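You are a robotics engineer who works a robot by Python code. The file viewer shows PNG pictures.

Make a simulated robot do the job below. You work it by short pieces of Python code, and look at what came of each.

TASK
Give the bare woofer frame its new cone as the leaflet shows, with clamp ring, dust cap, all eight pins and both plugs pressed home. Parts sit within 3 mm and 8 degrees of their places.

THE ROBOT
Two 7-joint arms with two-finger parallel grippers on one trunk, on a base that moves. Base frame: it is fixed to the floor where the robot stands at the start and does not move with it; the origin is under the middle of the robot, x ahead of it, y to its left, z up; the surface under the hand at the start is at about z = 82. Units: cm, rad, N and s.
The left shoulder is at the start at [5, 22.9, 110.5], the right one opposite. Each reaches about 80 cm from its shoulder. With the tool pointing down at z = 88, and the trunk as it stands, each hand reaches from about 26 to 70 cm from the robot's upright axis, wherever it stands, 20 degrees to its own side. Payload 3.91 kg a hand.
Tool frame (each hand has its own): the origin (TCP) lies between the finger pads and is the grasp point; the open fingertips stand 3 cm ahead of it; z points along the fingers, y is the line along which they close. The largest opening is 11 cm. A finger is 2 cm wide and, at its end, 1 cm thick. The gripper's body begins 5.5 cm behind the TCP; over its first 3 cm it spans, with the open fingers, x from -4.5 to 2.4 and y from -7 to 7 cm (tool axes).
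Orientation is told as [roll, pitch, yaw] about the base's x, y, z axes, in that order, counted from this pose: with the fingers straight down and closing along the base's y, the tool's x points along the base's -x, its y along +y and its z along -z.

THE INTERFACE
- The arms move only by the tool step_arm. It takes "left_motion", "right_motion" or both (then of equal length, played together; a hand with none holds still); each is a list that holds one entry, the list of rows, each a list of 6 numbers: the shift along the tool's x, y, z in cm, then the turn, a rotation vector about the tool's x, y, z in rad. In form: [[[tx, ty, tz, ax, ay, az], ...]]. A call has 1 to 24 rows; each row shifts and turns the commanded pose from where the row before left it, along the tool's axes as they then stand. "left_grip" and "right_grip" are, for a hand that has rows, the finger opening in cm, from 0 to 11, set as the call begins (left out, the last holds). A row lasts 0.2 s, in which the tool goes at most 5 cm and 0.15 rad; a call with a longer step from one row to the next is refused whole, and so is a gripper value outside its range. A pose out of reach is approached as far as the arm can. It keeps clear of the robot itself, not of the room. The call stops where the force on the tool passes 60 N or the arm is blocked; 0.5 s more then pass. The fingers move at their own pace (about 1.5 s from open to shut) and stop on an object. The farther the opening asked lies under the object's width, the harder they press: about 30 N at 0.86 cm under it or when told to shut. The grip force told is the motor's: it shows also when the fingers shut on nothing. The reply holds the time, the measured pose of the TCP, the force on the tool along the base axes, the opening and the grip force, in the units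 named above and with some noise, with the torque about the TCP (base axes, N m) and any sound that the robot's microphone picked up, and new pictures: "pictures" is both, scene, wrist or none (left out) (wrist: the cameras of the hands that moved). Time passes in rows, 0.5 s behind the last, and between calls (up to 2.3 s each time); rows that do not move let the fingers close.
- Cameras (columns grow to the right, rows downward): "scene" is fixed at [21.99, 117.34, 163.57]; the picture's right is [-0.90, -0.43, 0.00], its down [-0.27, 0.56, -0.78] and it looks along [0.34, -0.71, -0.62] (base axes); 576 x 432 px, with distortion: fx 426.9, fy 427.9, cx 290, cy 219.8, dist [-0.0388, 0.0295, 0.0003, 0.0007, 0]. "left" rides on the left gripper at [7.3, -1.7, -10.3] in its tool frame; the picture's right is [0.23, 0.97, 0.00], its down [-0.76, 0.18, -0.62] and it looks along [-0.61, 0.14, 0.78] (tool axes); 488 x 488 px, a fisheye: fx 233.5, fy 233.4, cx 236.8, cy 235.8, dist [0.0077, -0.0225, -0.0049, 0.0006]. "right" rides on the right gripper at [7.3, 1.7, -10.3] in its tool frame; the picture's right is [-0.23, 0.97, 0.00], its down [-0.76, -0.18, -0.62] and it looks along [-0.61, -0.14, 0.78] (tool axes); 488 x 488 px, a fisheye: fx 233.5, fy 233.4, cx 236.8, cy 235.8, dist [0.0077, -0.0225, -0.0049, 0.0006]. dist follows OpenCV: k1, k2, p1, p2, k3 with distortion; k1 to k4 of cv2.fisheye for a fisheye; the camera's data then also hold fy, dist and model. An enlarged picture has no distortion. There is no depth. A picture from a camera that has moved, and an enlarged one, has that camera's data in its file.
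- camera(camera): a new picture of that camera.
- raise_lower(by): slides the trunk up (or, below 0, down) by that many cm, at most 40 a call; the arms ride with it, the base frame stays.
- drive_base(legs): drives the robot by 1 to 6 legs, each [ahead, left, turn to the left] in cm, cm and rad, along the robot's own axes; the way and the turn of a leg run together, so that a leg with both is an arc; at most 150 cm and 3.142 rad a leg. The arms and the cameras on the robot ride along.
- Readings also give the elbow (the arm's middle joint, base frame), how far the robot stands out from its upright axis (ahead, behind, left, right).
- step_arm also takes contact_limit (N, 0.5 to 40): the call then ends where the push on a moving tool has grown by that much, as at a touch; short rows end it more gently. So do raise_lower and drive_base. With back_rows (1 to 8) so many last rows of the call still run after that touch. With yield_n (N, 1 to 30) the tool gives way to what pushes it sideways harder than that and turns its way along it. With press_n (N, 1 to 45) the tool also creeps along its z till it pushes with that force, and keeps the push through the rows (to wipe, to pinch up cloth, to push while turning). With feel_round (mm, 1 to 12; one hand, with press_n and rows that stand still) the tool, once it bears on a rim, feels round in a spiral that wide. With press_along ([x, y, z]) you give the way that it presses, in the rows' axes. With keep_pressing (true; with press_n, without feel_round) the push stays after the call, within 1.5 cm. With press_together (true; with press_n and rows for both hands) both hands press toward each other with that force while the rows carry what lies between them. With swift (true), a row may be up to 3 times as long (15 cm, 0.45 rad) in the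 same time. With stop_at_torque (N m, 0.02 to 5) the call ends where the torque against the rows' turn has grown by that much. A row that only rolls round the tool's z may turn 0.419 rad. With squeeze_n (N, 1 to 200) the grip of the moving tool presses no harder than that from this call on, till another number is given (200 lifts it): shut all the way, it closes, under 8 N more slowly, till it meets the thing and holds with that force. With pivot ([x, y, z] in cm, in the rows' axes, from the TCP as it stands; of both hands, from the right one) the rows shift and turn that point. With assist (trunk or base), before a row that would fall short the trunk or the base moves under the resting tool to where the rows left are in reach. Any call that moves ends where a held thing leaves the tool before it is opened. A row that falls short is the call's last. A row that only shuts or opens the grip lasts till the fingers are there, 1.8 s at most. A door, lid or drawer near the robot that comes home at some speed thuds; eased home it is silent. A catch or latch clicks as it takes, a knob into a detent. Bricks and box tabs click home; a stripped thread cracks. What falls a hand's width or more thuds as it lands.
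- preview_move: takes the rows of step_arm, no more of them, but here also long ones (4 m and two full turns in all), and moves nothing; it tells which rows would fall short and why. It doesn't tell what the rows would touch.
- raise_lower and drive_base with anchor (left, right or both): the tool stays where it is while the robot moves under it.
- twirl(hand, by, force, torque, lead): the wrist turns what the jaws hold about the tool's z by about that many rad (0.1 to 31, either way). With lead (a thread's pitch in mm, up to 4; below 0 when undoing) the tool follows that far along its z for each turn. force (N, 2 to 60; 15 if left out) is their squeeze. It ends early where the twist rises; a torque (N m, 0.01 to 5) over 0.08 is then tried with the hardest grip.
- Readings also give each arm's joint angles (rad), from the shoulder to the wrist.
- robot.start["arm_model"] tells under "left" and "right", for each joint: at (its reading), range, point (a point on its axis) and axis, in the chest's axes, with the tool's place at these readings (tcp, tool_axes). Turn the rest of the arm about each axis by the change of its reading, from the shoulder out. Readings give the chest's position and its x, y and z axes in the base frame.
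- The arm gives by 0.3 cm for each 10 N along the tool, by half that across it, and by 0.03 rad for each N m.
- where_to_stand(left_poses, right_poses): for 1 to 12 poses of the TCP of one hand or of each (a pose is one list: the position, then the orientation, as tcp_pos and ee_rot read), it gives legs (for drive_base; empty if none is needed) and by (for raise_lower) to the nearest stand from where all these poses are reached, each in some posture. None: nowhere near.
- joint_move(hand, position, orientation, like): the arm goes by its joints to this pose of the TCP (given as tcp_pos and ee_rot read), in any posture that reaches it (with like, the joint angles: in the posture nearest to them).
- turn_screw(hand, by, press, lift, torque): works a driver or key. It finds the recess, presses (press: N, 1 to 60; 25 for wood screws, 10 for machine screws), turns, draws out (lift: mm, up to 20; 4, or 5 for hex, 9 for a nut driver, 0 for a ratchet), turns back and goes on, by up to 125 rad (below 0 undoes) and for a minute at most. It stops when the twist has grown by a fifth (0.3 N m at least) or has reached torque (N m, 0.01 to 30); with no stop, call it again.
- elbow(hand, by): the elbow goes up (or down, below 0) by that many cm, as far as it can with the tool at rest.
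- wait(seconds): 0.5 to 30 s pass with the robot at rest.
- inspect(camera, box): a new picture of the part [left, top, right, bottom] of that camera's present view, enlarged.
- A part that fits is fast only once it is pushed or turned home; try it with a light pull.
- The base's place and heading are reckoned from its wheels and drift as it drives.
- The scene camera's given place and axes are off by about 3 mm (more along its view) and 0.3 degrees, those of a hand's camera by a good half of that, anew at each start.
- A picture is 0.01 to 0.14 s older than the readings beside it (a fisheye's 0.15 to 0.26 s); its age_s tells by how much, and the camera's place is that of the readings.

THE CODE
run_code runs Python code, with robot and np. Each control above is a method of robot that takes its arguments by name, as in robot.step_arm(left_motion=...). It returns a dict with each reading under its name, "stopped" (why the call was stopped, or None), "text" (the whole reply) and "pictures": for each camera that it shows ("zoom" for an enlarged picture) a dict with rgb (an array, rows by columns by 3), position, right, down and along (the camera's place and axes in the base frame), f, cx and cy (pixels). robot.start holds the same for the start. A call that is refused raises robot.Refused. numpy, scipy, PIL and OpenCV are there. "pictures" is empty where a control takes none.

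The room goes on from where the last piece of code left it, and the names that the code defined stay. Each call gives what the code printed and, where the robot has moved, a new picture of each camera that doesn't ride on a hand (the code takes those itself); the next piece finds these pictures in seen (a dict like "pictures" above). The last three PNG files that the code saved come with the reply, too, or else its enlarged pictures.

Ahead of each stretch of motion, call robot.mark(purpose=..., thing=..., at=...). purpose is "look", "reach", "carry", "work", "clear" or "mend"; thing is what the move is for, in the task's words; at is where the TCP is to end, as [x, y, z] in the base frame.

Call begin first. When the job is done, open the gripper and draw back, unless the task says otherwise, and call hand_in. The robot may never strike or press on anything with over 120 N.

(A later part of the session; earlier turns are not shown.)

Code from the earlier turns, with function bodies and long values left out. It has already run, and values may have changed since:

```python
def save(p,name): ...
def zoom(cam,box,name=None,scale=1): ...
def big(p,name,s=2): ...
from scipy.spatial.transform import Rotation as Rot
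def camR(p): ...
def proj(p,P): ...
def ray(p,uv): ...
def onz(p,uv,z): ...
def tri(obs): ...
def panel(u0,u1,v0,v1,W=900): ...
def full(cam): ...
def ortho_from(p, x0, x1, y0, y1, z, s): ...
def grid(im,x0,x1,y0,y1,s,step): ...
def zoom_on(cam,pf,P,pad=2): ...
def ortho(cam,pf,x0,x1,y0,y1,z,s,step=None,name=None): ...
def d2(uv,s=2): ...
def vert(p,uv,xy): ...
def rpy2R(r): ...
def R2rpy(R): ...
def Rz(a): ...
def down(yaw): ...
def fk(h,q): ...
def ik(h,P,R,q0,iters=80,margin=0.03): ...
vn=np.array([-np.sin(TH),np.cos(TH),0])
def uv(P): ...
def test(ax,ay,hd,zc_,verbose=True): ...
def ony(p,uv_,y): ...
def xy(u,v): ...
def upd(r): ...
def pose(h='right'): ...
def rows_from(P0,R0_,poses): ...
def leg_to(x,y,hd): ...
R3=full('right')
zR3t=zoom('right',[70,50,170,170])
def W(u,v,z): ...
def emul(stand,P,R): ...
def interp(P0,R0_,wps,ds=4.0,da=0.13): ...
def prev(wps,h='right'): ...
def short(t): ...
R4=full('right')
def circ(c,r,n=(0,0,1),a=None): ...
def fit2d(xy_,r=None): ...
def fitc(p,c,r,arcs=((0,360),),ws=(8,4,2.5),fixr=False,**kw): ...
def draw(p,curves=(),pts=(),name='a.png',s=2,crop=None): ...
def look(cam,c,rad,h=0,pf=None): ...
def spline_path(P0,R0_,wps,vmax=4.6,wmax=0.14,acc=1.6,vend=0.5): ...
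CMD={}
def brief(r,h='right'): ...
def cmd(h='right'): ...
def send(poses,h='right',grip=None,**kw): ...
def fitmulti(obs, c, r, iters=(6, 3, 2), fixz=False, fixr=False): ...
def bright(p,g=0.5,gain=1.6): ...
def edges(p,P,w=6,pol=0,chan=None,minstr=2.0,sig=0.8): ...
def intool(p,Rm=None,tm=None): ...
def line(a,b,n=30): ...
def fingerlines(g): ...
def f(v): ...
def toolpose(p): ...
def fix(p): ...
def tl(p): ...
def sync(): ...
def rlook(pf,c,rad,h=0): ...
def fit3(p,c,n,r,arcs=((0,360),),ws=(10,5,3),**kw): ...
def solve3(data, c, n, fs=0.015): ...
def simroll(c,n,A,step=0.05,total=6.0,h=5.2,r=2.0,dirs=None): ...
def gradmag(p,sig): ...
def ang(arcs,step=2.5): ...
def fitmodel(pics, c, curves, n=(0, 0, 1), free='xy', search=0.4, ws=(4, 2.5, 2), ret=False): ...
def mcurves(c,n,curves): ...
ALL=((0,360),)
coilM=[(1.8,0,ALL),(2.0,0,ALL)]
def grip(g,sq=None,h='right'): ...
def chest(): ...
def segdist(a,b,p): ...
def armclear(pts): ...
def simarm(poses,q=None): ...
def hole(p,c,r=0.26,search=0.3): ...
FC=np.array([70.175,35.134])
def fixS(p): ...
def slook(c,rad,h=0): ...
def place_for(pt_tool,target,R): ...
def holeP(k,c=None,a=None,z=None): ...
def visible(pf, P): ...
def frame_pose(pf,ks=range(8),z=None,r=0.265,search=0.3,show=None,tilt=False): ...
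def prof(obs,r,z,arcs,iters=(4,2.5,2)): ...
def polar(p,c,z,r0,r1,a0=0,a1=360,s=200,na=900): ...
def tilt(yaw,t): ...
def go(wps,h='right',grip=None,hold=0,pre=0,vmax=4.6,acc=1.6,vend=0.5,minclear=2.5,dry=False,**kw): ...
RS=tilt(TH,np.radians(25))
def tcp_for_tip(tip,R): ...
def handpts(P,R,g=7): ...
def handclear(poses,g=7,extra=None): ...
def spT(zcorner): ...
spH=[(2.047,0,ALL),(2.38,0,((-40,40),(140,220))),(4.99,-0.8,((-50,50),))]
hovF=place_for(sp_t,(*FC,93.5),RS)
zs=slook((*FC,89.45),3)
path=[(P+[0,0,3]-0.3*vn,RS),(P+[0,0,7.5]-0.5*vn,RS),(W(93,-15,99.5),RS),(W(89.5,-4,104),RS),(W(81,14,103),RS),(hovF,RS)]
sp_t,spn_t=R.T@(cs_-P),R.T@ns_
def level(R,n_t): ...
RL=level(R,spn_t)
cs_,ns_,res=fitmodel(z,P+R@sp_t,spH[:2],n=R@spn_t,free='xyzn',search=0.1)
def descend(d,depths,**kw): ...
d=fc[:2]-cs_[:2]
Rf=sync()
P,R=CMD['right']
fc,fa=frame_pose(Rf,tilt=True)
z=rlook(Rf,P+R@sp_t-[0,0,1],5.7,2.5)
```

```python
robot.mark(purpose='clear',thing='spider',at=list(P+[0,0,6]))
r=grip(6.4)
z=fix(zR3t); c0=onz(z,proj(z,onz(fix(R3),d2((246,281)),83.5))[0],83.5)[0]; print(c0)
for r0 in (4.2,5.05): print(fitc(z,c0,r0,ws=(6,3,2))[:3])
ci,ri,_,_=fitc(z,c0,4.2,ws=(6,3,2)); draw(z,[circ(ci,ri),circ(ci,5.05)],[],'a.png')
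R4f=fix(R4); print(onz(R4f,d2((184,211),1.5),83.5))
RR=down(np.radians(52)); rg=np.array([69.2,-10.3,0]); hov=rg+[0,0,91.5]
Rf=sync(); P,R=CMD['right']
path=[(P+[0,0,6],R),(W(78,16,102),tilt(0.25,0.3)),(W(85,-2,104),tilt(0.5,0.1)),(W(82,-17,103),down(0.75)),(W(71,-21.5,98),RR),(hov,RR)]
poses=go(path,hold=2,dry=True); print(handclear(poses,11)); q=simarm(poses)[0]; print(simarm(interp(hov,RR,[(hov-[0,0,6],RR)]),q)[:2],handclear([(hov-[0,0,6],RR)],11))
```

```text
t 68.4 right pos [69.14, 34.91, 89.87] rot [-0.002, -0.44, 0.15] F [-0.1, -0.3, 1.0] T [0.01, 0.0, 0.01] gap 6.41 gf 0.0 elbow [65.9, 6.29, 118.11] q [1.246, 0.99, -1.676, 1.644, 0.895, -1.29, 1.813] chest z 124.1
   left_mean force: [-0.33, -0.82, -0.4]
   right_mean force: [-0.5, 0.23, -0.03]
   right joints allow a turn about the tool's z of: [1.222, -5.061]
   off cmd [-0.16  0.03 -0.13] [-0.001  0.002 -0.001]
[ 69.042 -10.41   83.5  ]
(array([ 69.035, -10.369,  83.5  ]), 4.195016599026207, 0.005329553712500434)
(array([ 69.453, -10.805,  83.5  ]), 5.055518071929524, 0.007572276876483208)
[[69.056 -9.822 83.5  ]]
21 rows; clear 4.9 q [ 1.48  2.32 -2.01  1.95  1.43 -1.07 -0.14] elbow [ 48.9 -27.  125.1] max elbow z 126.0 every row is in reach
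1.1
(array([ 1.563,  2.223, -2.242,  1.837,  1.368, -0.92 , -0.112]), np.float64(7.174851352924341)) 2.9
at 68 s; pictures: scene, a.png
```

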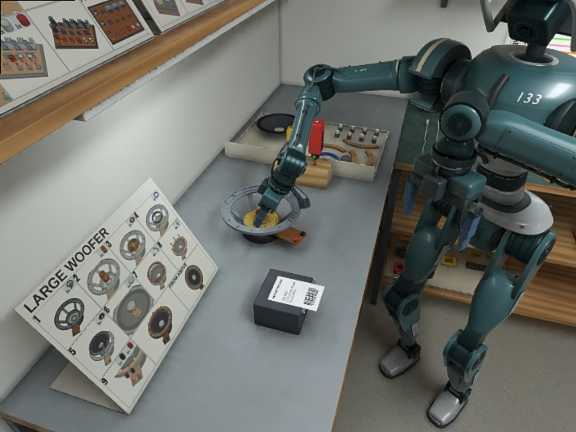

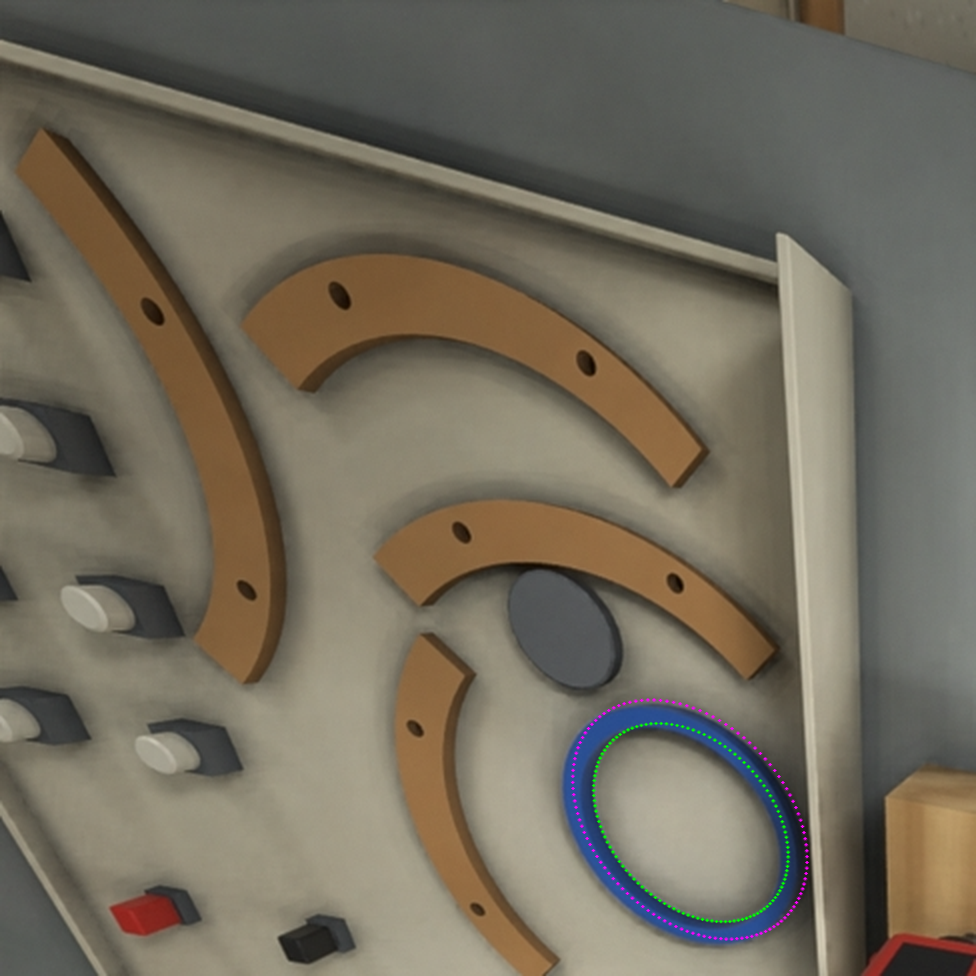

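```python
rg=np.array([69.3,-10.15,0]); hov=rg+[0,0,91]
path=[(P+[0,0,6],R),(W(79,16,102),tilt(0.22,0.28)),(W(87,-2,105),tilt(0.42,0.08)),(W(83.5,-18,104),down(0.72)),(W(72,-22,98),RR),(hov,RR)]
poses=go(path,hold=2,dry=True); hc=handclear(poses,11); print(hc,[handclear([p],11) for p in poses])
if hc>2.4:
    robot.mark(purpose='reach',thing='clamp ring',at=list(rg+[0,0,85.9]))
    r=go(path,hold=2,grip=11)
    Rf=sync(); big(Rf,'a.png',2); z=rlook(Rf,rg+[0,0,82.6],5.8,1.2); zrg=z; big(z,'b.png'); big(slook((*FC,87),6,4),'c.png')
```

```text
22 rows; clear 4.9 q [ 1.5   2.31 -2.04  1.94  1.42 -1.07 -0.14] elbow [ 49.1 -26.9 124.6] max elbow z 125.5 every row is in reach
2.8 [20.8, 20.8, 19.8, 17.0, 14.0, 11.0, 9.4, 9.3, 10.0, 8.4, 6.1, 3.1, 3.9, 5.6, 7.1, 5.9, 4.3, 3.6, 3.0, 2.8, 2.8, 2.8]
t 72.9 right pos [69.16, -9.99, 90.95] rot [-0.007, 0.004, 0.905] F [0.1, 0.0, 1.2] T [0.0, -0.01, 0.01] gap 11.01 gf 0.1 elbow [49.25, -26.74, 124.81] q [1.511, 2.3, -2.049, 1.934, 1.405, -1.073, -0.122] chest z 124.5
   left_mean force: [-0.29, -0.05, -0.16]
   right_mean force: [-0.25, -0.15, -0.48]
   right joints allow a turn about the tool's z of: [3.316, -2.793]
   off cmd [-0.14  0.16 -0.05] [-0.007 -0.003 -0.003]
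at 73 s; pictures: scene, a.png, b.png, c.png
```

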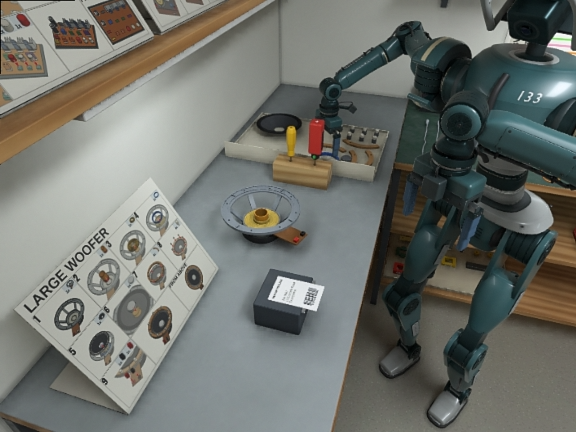

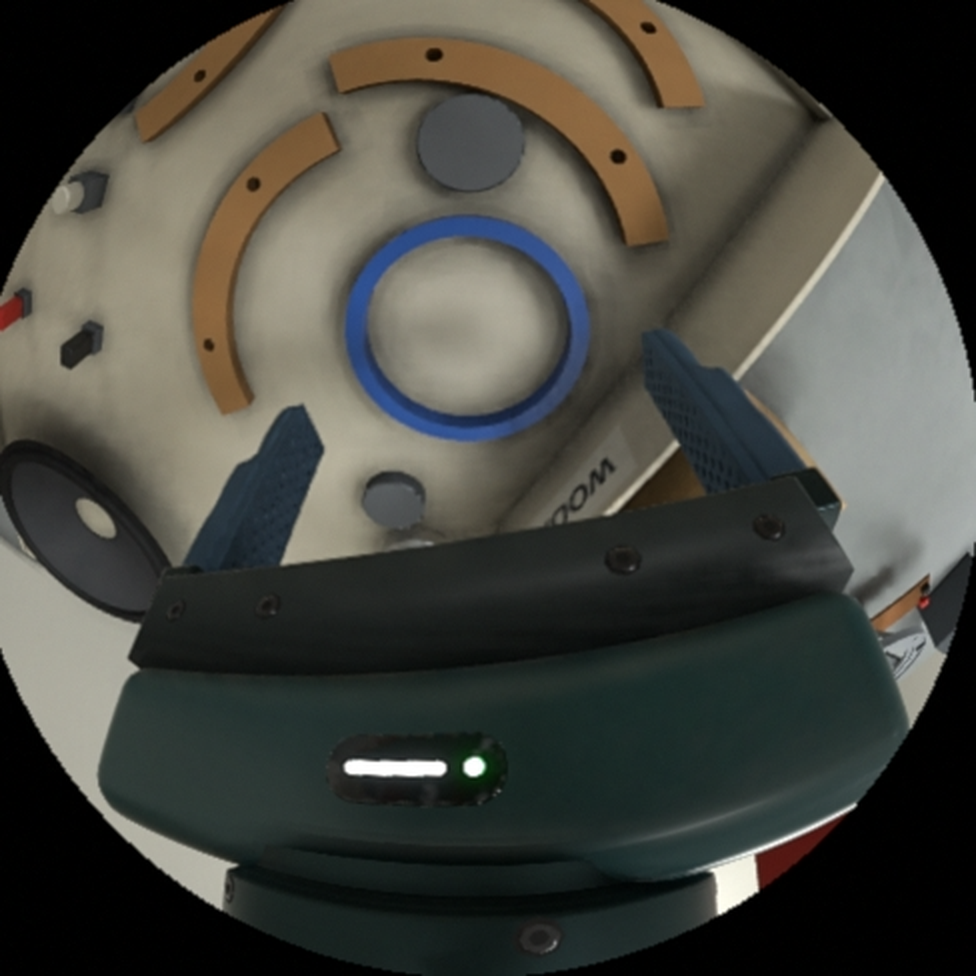

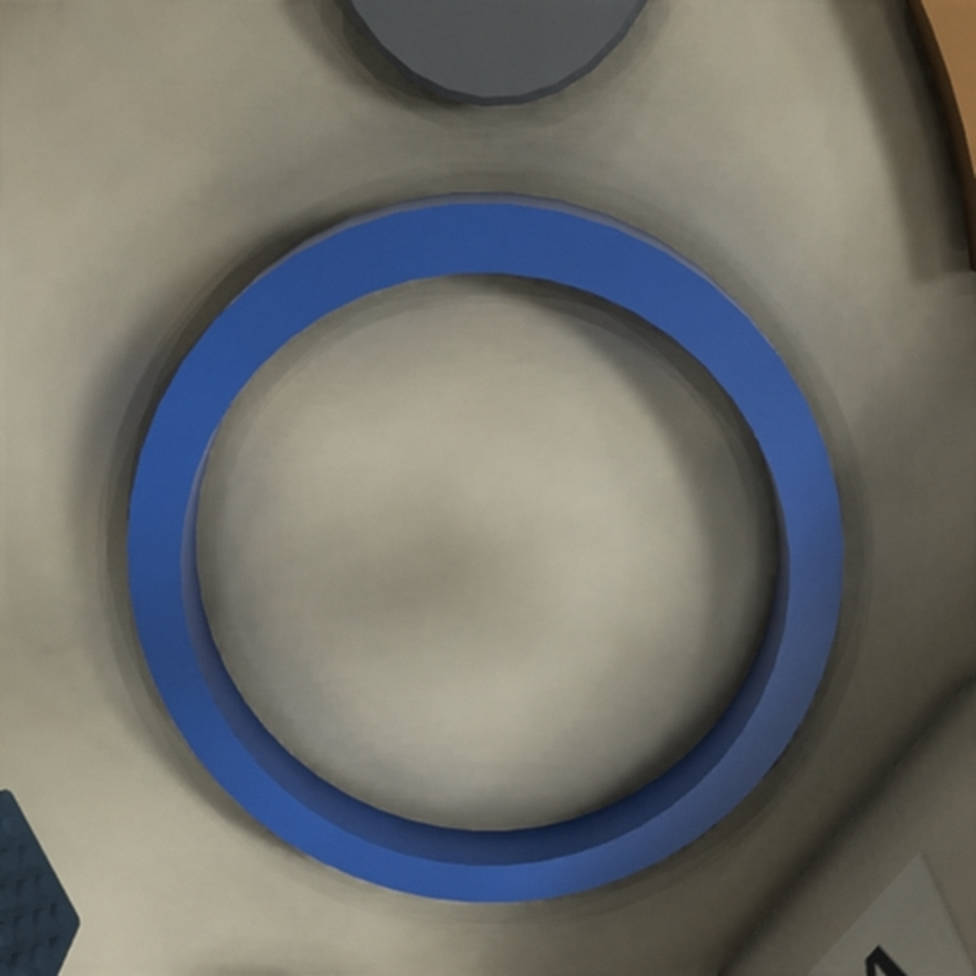

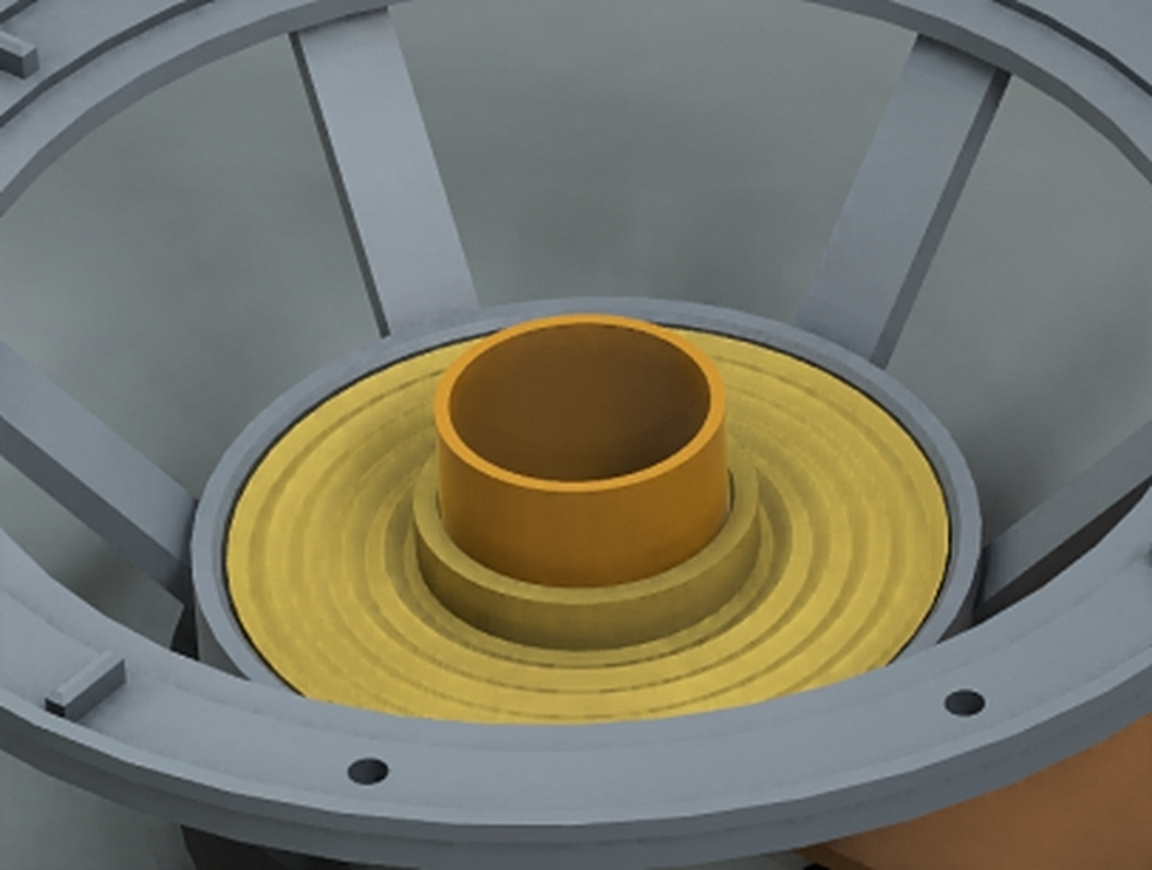

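```python
z=zrg
cb=onz(z,d2((489,555)),82.58)[0]
for zt_ in (83.4,83.6,83.8):
    c0=onz(z,d2((486,580)),zt_)[0]
    pi=d2([(486,272),(300,325),(182,560),(240,750),(486,865),(730,750),(790,560),(680,325)]); po=d2([(486,203),(250,290),(128,560),(200,770),(486,902),(770,770),(843,560),(730,290)])
    ci,ri,_=fit2d(onz(z,pi,zt_)[:,:2]); co,ro,_=fit2d(onz(z,po,zt_)[:,:2])
    print(zt_,fitc(z,np.r_[ci,zt_],ri,ws=(3,2))[:3],fitc(z,np.r_[co,zt_],ro,ws=(3,2))[:3])
pb=d2([(197,540),(215,650),(300,770),(486,830),(670,770),(760,650),(779,540)]); cb,rb,_=fit2d(onz(z,pb,82.58)[:,:2]); print('inner bottom',fitc(z,np.r_[cb,82.58],rb,arcs=((-30,130),),ws=(3,2))[:3])
zArcB=rlook(Rf,(60.5,-14.5,83.2),8); zArcD=rlook(Rf,(72,-20.5,83.2),8); Rf_ring=Rf
```

```text
83.4 (array([ 69.567, -10.021,  83.4  ]), 4.341179090467607, 0.0032079160006017737) (array([ 69.566, -10.016,  83.4  ]), 5.081031537524546, 0.0033561351634232572)
83.6 (array([ 69.501, -10.07 ,  83.6  ]), 4.292753029057981, 0.003175506269794681) (array([ 69.5  , -10.065,  83.6  ]), 5.024357355368682, 0.003321719108970722)
83.8 (array([ 69.434, -10.118,  83.8  ]), 4.244326975519203, 0.0031430650783281777) (array([ 69.434, -10.113,  83.8  ]), 4.967683137647748, 0.003287242030665105)
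inner bottom (array([ 69.485, -10.08 ,  82.58 ]), 4.270483400931652, 0.003603819967700428)
at 73 s; pictures: 385_zoom.png, 386_zoom.png
```

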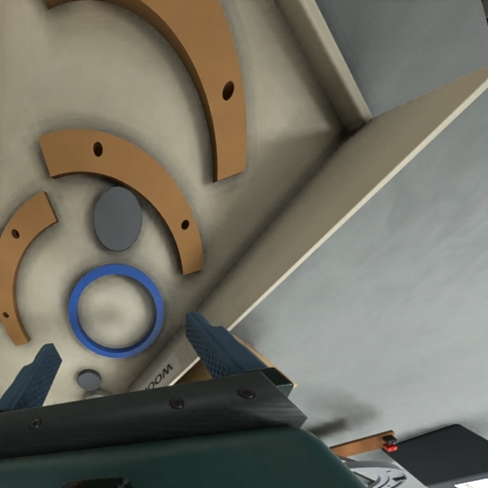

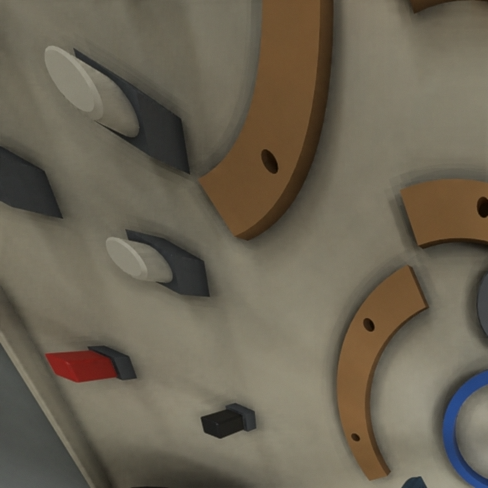

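```python
ringM=[(4.28,0,ALL),(5.01,0,ALL)]
rg=np.array([69.48,-10.08,83.66])
r=go([(rg+[0,0,3.5],RR)],vmax=1.5,hold=1,contact_limit=3)
Rf=sync(); z=rlook(Rf,rg-[0,0,1],5.6,1.2); P,R=CMD['right']
rg,_,res=fitmodel(z,rg,ringM,free='xyz',search=0.3); print(rg,res,'tip',P+3*R[:,2]); draw(z,mcurves(rg,(0,0,1),ringM),[],'a.png')
if not r['stopped'] and res<0.01:
    T=rg+[0,0,3-0.78]; r=go([(np.r_[T[:2],P[2]-0.2],RR),(T,RR)],vmax=0.3,acc=0.3,vend=0.2,hold=1,contact_limit=2.5)
    Rf=sync(); z=rlook(Rf,rg-[0,0,1],5.8,1.2); P,R=CMD['right']
    rg,_,res=fitmodel(z,rg,ringM,free='xyz',search=0.2); print(rg,res,'in tool',R.T@(rg-P)); big(z,'b.png')
```

```text
t 74.9 right pos [69.32, -10.31, 87.39] rot [-0.005, 0.004, 0.905] F [0.5, 0.2, -0.4] T [0.0, 0.0, 0.02] gap 11.01 gf 0.1 elbow [50.68, -26.34, 123.25] q [1.553, 2.251, -2.175, 1.868, 1.372, -0.983, -0.117] chest z 124.2
   right joints allow a turn about the tool's z of: [3.316, -2.793]
   off cmd [-0.16 -0.23  0.23] [-0.006 -0.001 -0.003]
[ 69.394 -10.156  83.403] 0.00333813626940227 tip [ 69.366 -10.258  84.317]
t 76.7 right pos [69.22, -10.16, 85.56] rot [0.004, -0.001, 0.913] F [0.4, -0.4, 0.3] T [0.0, 0.0, -0.01] gap 11.01 gf 0.1 elbow [51.49, -25.71, 122.57] q [1.576, 2.222, -2.244, 1.833, 1.37, -0.93, -0.12] chest z 124.2
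   right joints allow a turn about the tool's z of: [3.316, -2.793]
   off cmd [-0.17 -0.   -0.06] [0.003 0.003 0.005]
[ 69.458 -10.193  83.564] 0.003739801654095487 in tool [-0.081 -0.191  2.118]
at 77 s; pictures: scene, a.png, b.png
```

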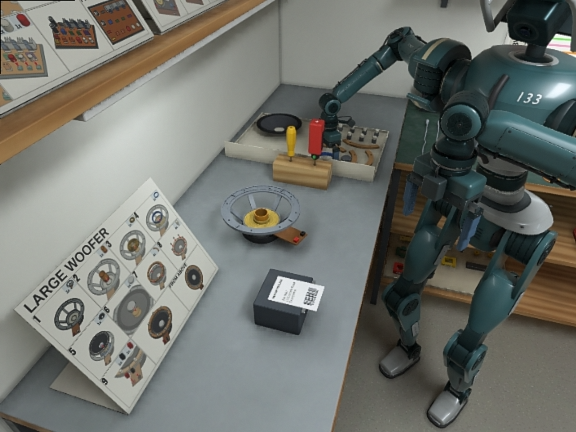

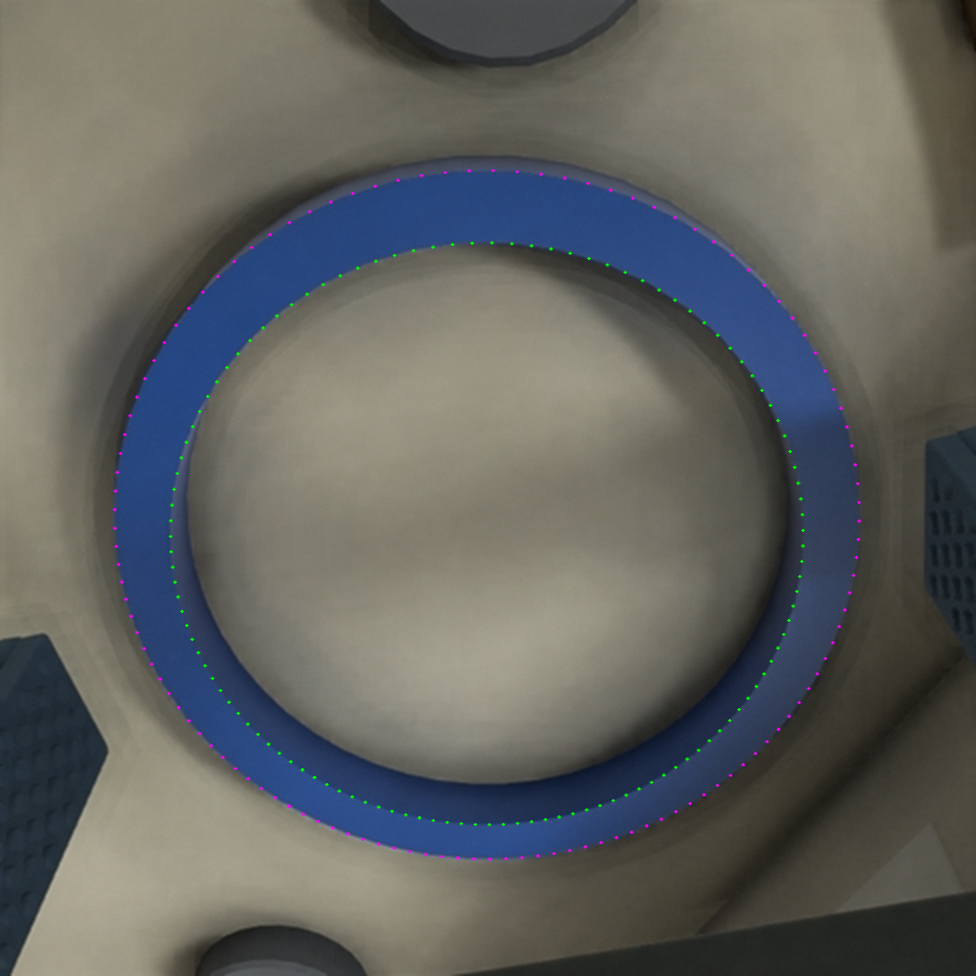

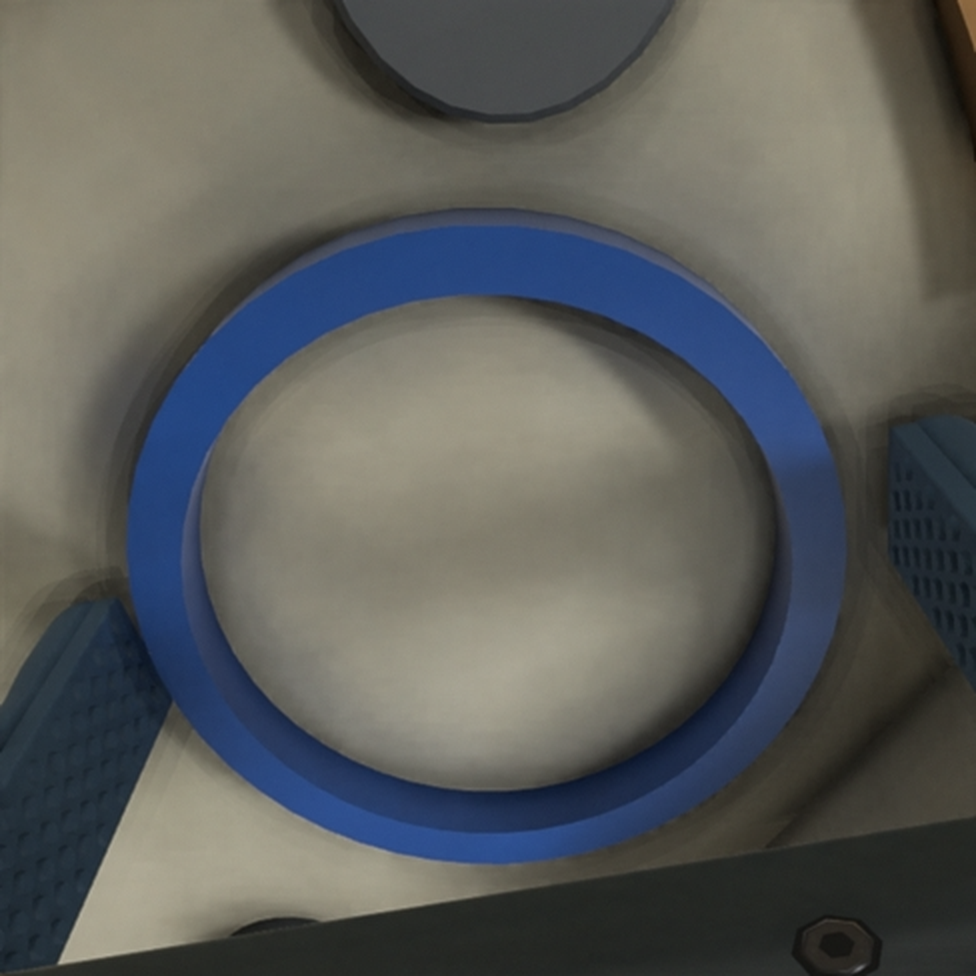

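```python
r=send([(P+R@[-0.05,-0.17,-0.2],R)]); r=grip(0,35)
Rf=sync(); z=rlook(Rf,rg-[0,0,1],5.8,1.2); P,R=CMD['right']
ringH=[(4.28,0,ALL),(5.01,0,((-65,65),(115,245)))]
def inhand(M,c_t,n_t=(0,0,-1),rad=6,search=0.2,name=None,free='xyzn'):
    # M's arcs are counted from the tool's x; heights upward along n
    pf=full('right'); zz=tl(zoom_on('right',tl(pf),np.vstack([circ(c_t,rad,n_t),circ(np.array(c_t)-1.2*np.array(n_t),rad,n_t)])))
    c,n,res=fitmodel(zz,c_t,M,n=n_t,free=free,search=search)
    if name: draw(zz,mcurves(c,n,M),[],name)
    print('in hand',c.round(3),n.round(4),'res %.4f'%res); return c,n
rg_t,rgn_t=inhand(ringH,(0,0,2.3),name='a.png')
RF=down(np.radians(24)); hovF=place_for(rg_t,(*FC,93.5),RF)
path=[(P+[0,0,4],R),(W(69,-22.5,95),R),(W(83,-19,103),down(0.75)),(W(87.5,-4,105),down(0.6)),(W(80,15,102),down(0.47)),(hovF,RF)]
poses=go(path,hold=2,dry=True); print(handclear(poses,10,circ(rg_t,5)),[handclear([p],10,circ(rg_t,5)) for p in poses])
q=simarm(poses)[0]; print(simarm(interp(hovF,RF,[(hovF-[0,0,6],RF)]),q)[:2])
```

```text
t 77.4 right pos [69.37, -10.29, 85.72] rot [0.004, -0.001, 0.913] F [-0.1, 0.6, 0.5] T [0.0, -0.01, 0.03] gap 11.01 gf 0.0 elbow [51.49, -25.71, 122.57] q [1.574, 2.224, -2.236, 1.829, 1.377, -0.935, -0.129] chest z 124.2
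   right joints allow a turn about the tool's z of: [3.316, -2.793]
   off cmd [-0.06 -0.08 -0.16] [-0.     0.    -0.001]
t 78.4 right pos [69.37, -10.27, 85.72] rot [0.004, -0.001, 0.913] F [0.6, 0.0, 0.2] T [-0.01, -0.01, -0.02] gap 9.78 gf 29.5 elbow [51.49, -25.71, 122.57] q [1.574, 2.222, -2.236, 1.829, 1.377, -0.935, -0.129] chest z 124.2
   left_mean force: [0.28, -0.08, -0.15]
   right_mean force: [-0.09, -0.1, 0.07]
   right joints allow a turn about the tool's z of: [3.316, -2.793]
   off cmd [-0.06 -0.06 -0.16] [-0.     0.    -0.001]
in hand [-0.041  0.001  2.117] [-0.002  0.001 -1.   ] res 0.0036
22 rows; clear 6.6 q [ 1.35  1.02 -1.54  1.4   1.48 -1.39  1.09] elbow [ 66.3   5.8 120.2] max elbow z 125.8 every row is in reach
2.7 [2.7, 2.7, 4.5, 5.4, 6.7, 7.0, 6.1, 4.1, 3.7, 4.1, 5.3, 6.6, 8.1, 10.3, 12.4, 15.1, 17.7, 19.9, 21.2, 21.4, 21.4, 21.4]
(array([ 1.244,  0.964, -1.574,  1.318,  1.455, -1.262,  1.068]), np.float64(4.669800993231382))
at 78 s; pictures: scene, a.png
```

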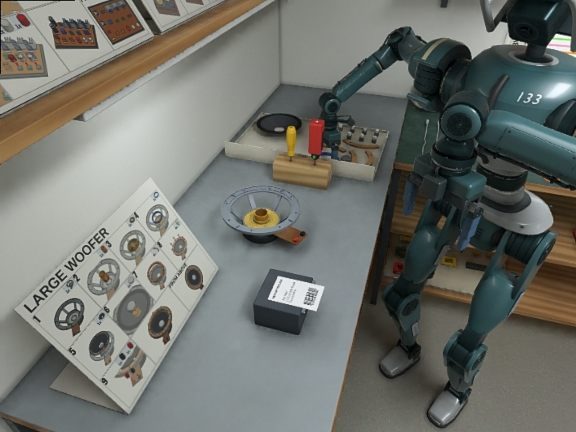

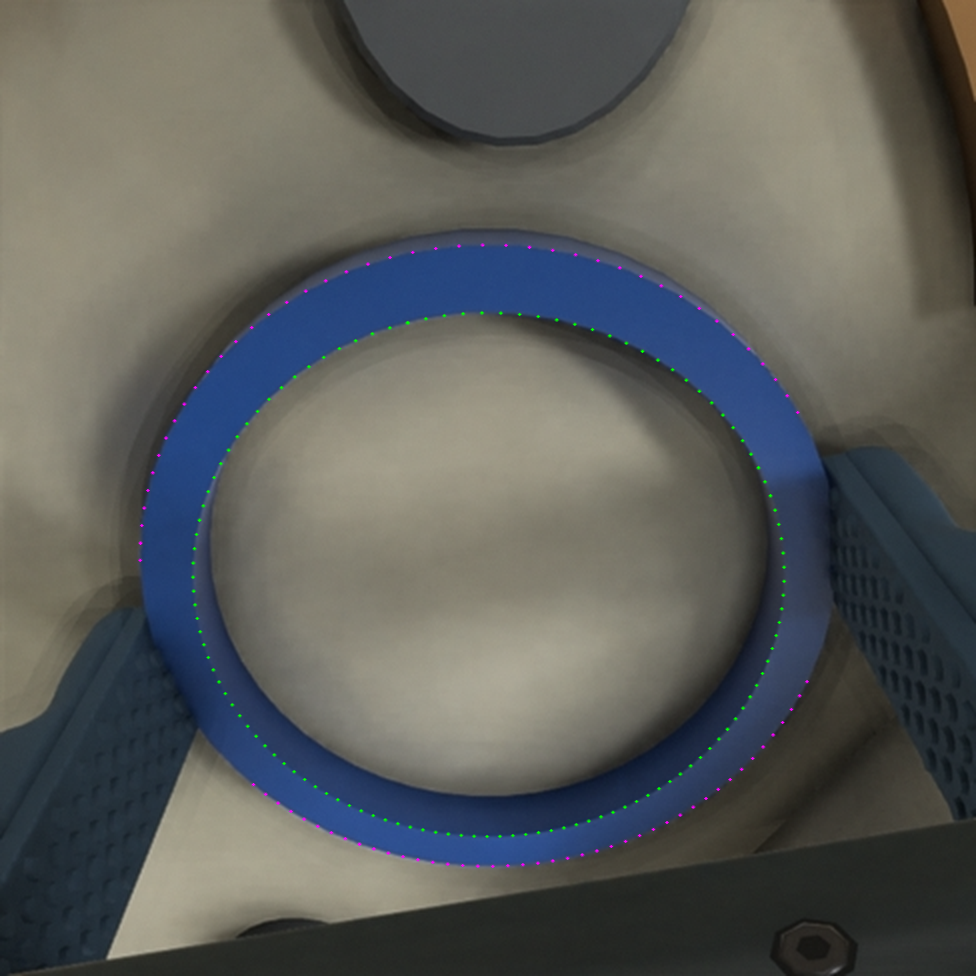

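```python
robot.mark(purpose='carry',thing='clamp ring',at=list(place_for(rg_t,(*FC,88.0),RF)))
hovF=place_for(rg_t,(*FC,91.8),RF); path[-1]=(hovF+[0,0,3.5],RF); path.append((hovF,RF))
r=go(path,hold=2)
Rf=sync(); P,R=CMD['right']; big(Rf,'a.png',1.5); fc,fa=frame_pose(Rf,tilt=True)
rg_t,rgn_t=inhand(ringH,rg_t,rgn_t,name='b.png'); print(P+R@rg_t,R@rgn_t)
```

```text
t 83.1 right pos [70.08, 34.84, 93.88] rot [0.002, 0.002, 0.419] F [-0.2, 0.2, -0.3] T [-0.05, 0.0, 0.0] gap 9.78 gf 29.9 elbow [66.11, 5.88, 120.03] q [1.299, 1.011, -1.538, 1.391, 1.464, -1.349, 1.086] chest z 124.5
   left_mean force: [0.1, -0.07, 0.05]
   right_mean force: [-0.38, 0.07, -0.5]
   right joints allow a turn about the tool's z of: [1.92, -4.014]
   off cmd [-0.06 -0.28 -0.04] [0.001 0.003 0.   ]
frame from holes [2, 3, 4, 5, 6, 7] [70.211 35.157  0.122] yaw -7.32 [-0.    -0.001] res 0.0009
in hand [-0.04   0.007  2.115] [-0.003  0.004 -1.   ] res 0.0033
[70.343 35.009 91.946] [0.001 0.004 1.   ]
at 83 s; pictures: scene, a.png, b.png
```

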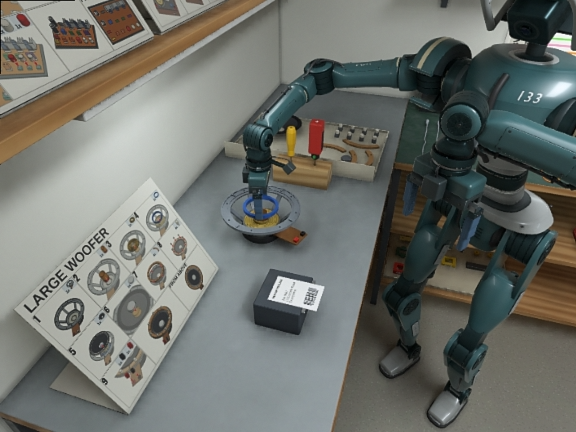

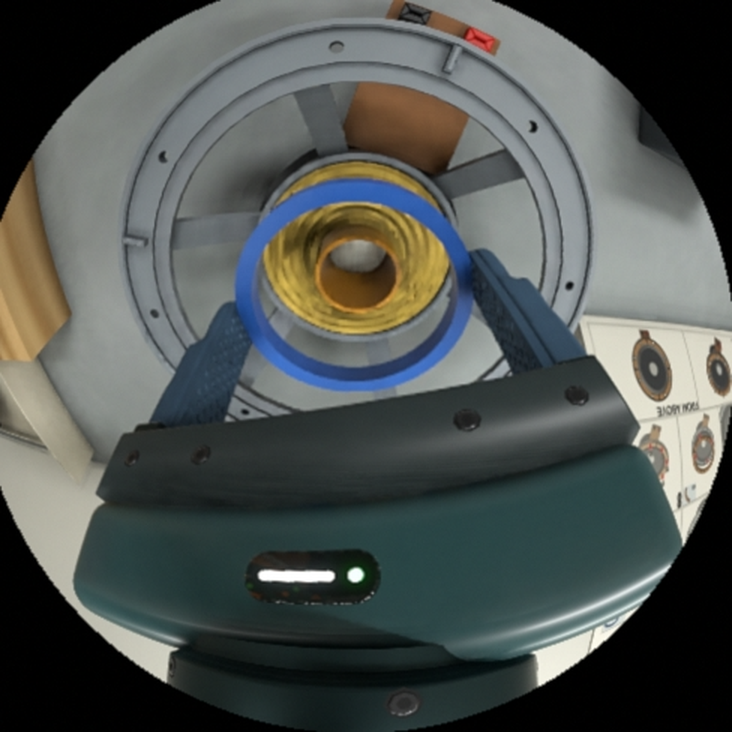

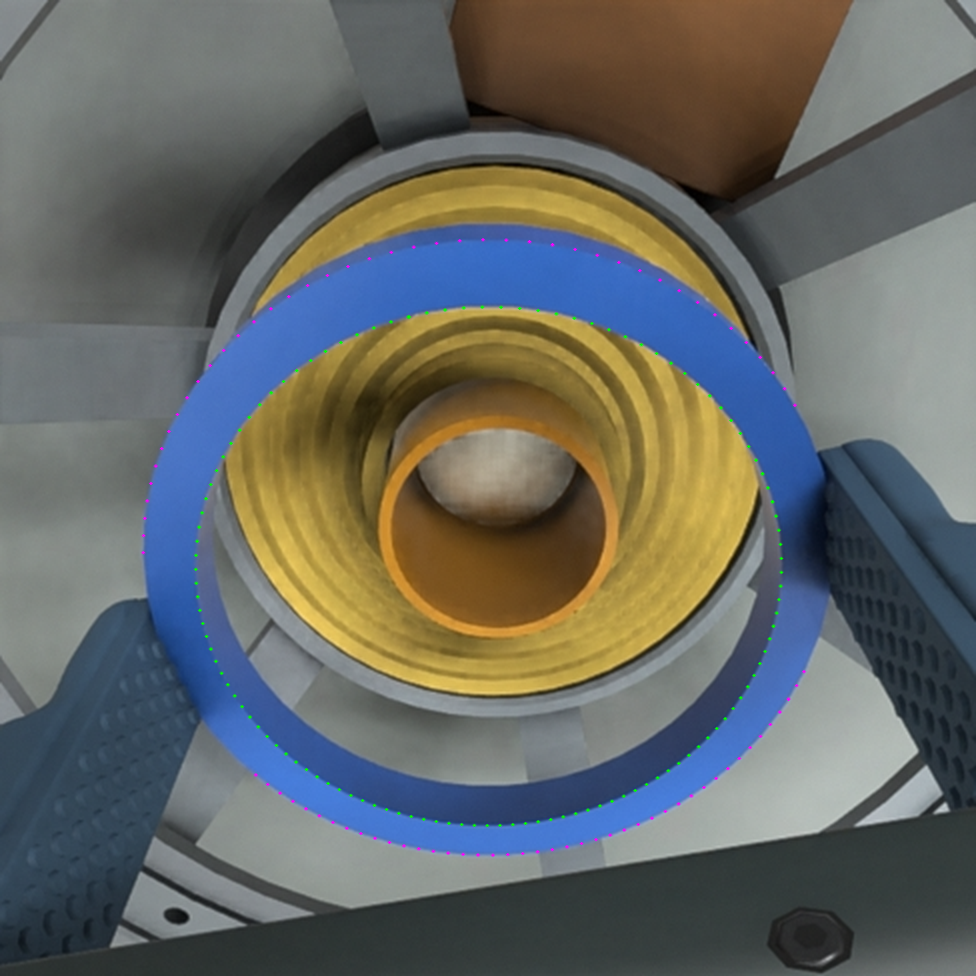

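```python
RL=level(R,rgn_t); T=place_for(rg_t,(fc[0],fc[1],88.0+fc[2]+0.6),RL)
r=go([(np.r_[T[:2],P[2]-1.5],RL),(T,RL)],vmax=1.0,vend=0.3,hold=2,contact_limit=3)
Rf=sync(); P,R=CMD['right']; fc,fa=frame_pose(Rf,tilt=True); c=P+R@rg_t; print(c-[fc[0],fc[1],fc[2]],R@rgn_t)
if not r['stopped']:
    h0=c[2]-fc[2]-88.0
    r=descend(fc[:2]-c[:2],[0.02,0.08]+list(np.arange(0.18,h0+0.6,0.12)),contact_limit=4)
    Rf=sync(); P,R=CMD['right']; fc,fa=frame_pose(Rf,tilt=True); c=P+R@rg_t; print(c-[fc[0],fc[1],fc[2]],R@rgn_t)
big(rlook(Rf,(*FC,87),6,1),'a.png'); big(slook((*FC,87),6.5,3),'b.png')
```

```text
t 85.0 right pos [70.08, 35.08, 90.63] rot [0.002, 0.002, 0.419] F [1.9, -0.4, -0.1] T [-0.03, 0.01, -0.02] gap 9.78 gf 30.3 elbow [65.92, 6.82, 118.48] q [1.237, 0.976, -1.545, 1.34, 1.445, -1.283, 1.077] chest z 124.5
   left_mean force: [-0.55, -0.27, -0.05]
   right_mean force: [0.21, -0.05, -0.84]
   right joints allow a turn about the tool's z of: [1.92, -4.014]
   off cmd [-0.1  -0.04 -0.21] [-0.004  0.004  0.003]
frame from holes [2, 3, 4, 5, 6] [70.18  35.197 -0.151] yaw -7.22 [0.001 0.001] res 0.0007
[-0.018 -0.01  88.487] [0.003 0.004 1.   ]
t 87.2 right pos [70.09, 35.01, 90.19] rot [0.004, 0.002, 0.419] F [-2.9, -0.8, -0.8] T [0.1, 0.03, -0.02] gap 9.78 gf 29.8 elbow [66.01, 6.4, 118.7] q [1.272, 0.976, -1.6, 1.339, 1.471, -1.26, 1.077] chest z 124.1
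   right joints allow a turn about the tool's z of: [1.92, -4.014]
   heard: snap
   stopped in row 8 (right hand): the force on the tool changed by as much as was asked; the commanded pose now lies on the row's line, as far along as the tool got
frame from holes [2, 3, 4, 5, 6] [70.258 35.032  0.06 ] yaw -7.32 [-0.    -0.001] res 0.0012
[-0.018 -0.011 88.046] [0.002 0.003 1.   ]
at 87 s; pictures: scene, a.png, b.png
```

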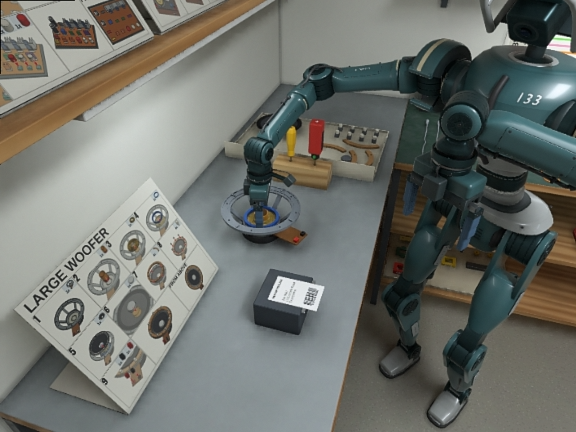

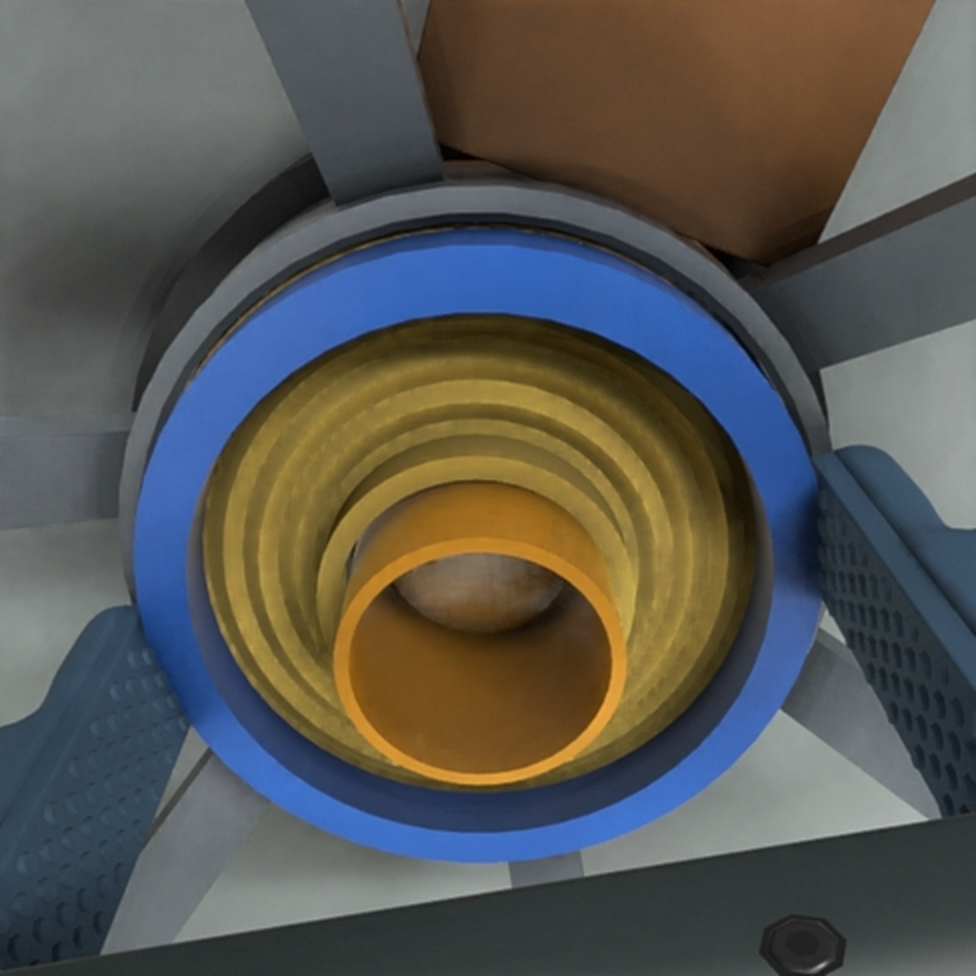

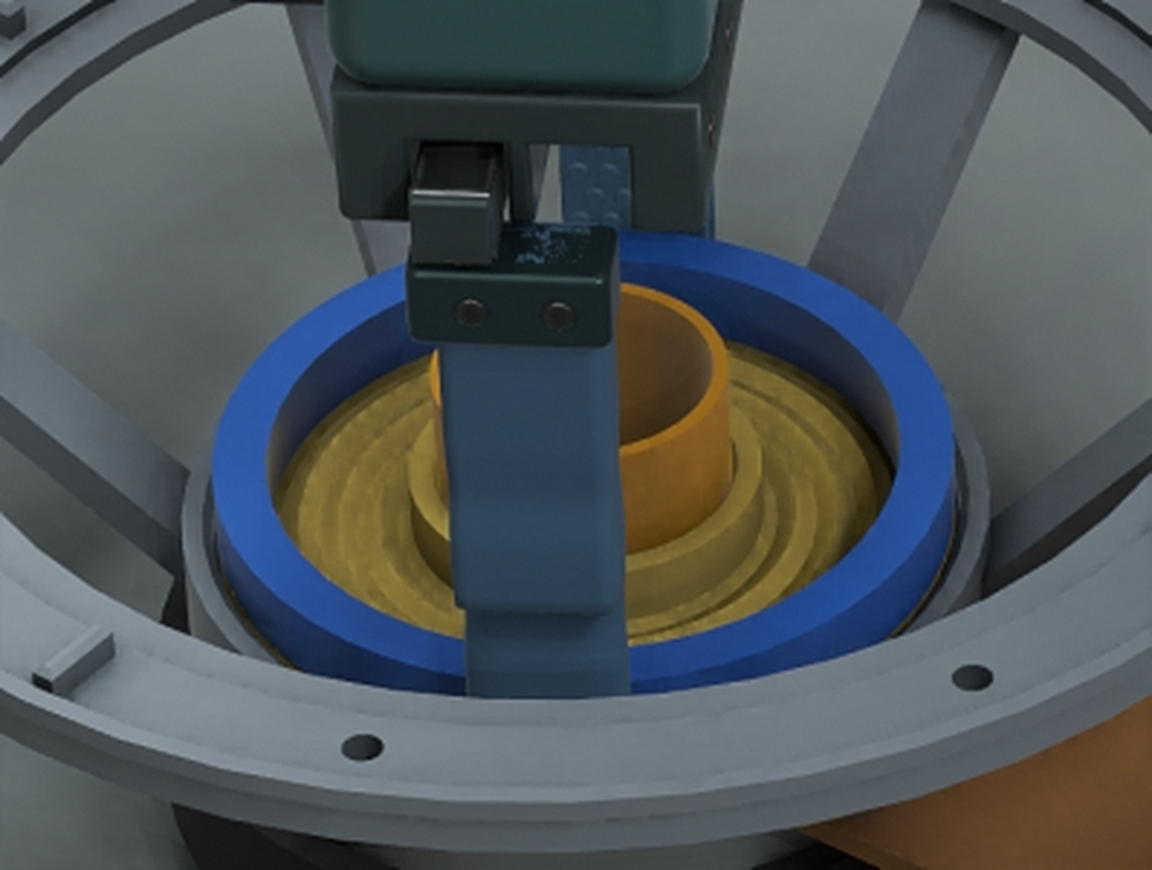

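```python
robot.mark(purpose='work',thing='clamp ring',at=list(P))
r=descend((0,0),[0.25,0.5,0.5,0.5])
r=descend((0,0),[-0.3,-0.55,-0.7,-0.7,-0.7,-0.7])
Rf=fix(full('right')); Pq,Rq=toolpose(Rf); fc,fa=frame_pose(Rf,tilt=True); a,b=inhand(ringH,rg_t,rgn_t); print(Pq+Rq@a-fc)
```

```text
t 88.0 right pos [70.09, 35.01, 90.19] rot [0.004, 0.002, 0.419] F [-3.7, -3.1, 8.5] T [0.0, 0.05, 0.04] gap 9.78 gf 30.0 elbow [66.07, 6.85, 118.42] q [1.269, 0.974, -1.599, 1.333, 1.471, -1.26, 1.073] chest z 123.9
   left_mean force: [0.01, -0.16, -0.38]
   right_mean force: [-3.03, -3.52, 7.95]
   right joints allow a turn about the tool's z of: [1.92, -4.014]
   off cmd [-0.12  0.02  0.47] [0.    0.003 0.002]
t 89.3 right pos [70.09, 35.02, 90.19] rot [0.004, 0.004, 0.419] F [-4.7, -1.4, -5.3] T [0.14, 0.03, -0.04] gap 9.78 gf 29.6 elbow [66.11, 6.87, 118.37] q [1.271, 0.977, -1.597, 1.339, 1.471, -1.262, 1.077] chest z 124.0
   left_mean force: [-0.09, 0.17, 0.05]
   right_mean force: [-4.44, -1.61, -5.28]
   right joints allow a turn about the tool's z of: [1.92, -4.014]
   off cmd [-0.12  0.03 -0.23] [-0.     0.005  0.002]
frame from holes [2, 3, 4, 5, 6] [70.256 35.027  0.057] yaw -7.32 [-0.    -0.001] res 0.0011
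in hand [-0.043  0.005  2.123] [ 0.     0.005 -1.   ] res 0.0036
[-0.013 -0.011 88.039]
at 89 s; pictures: scene, 440_zoom.png, 441_zoom.png, 443_zoom.png
```

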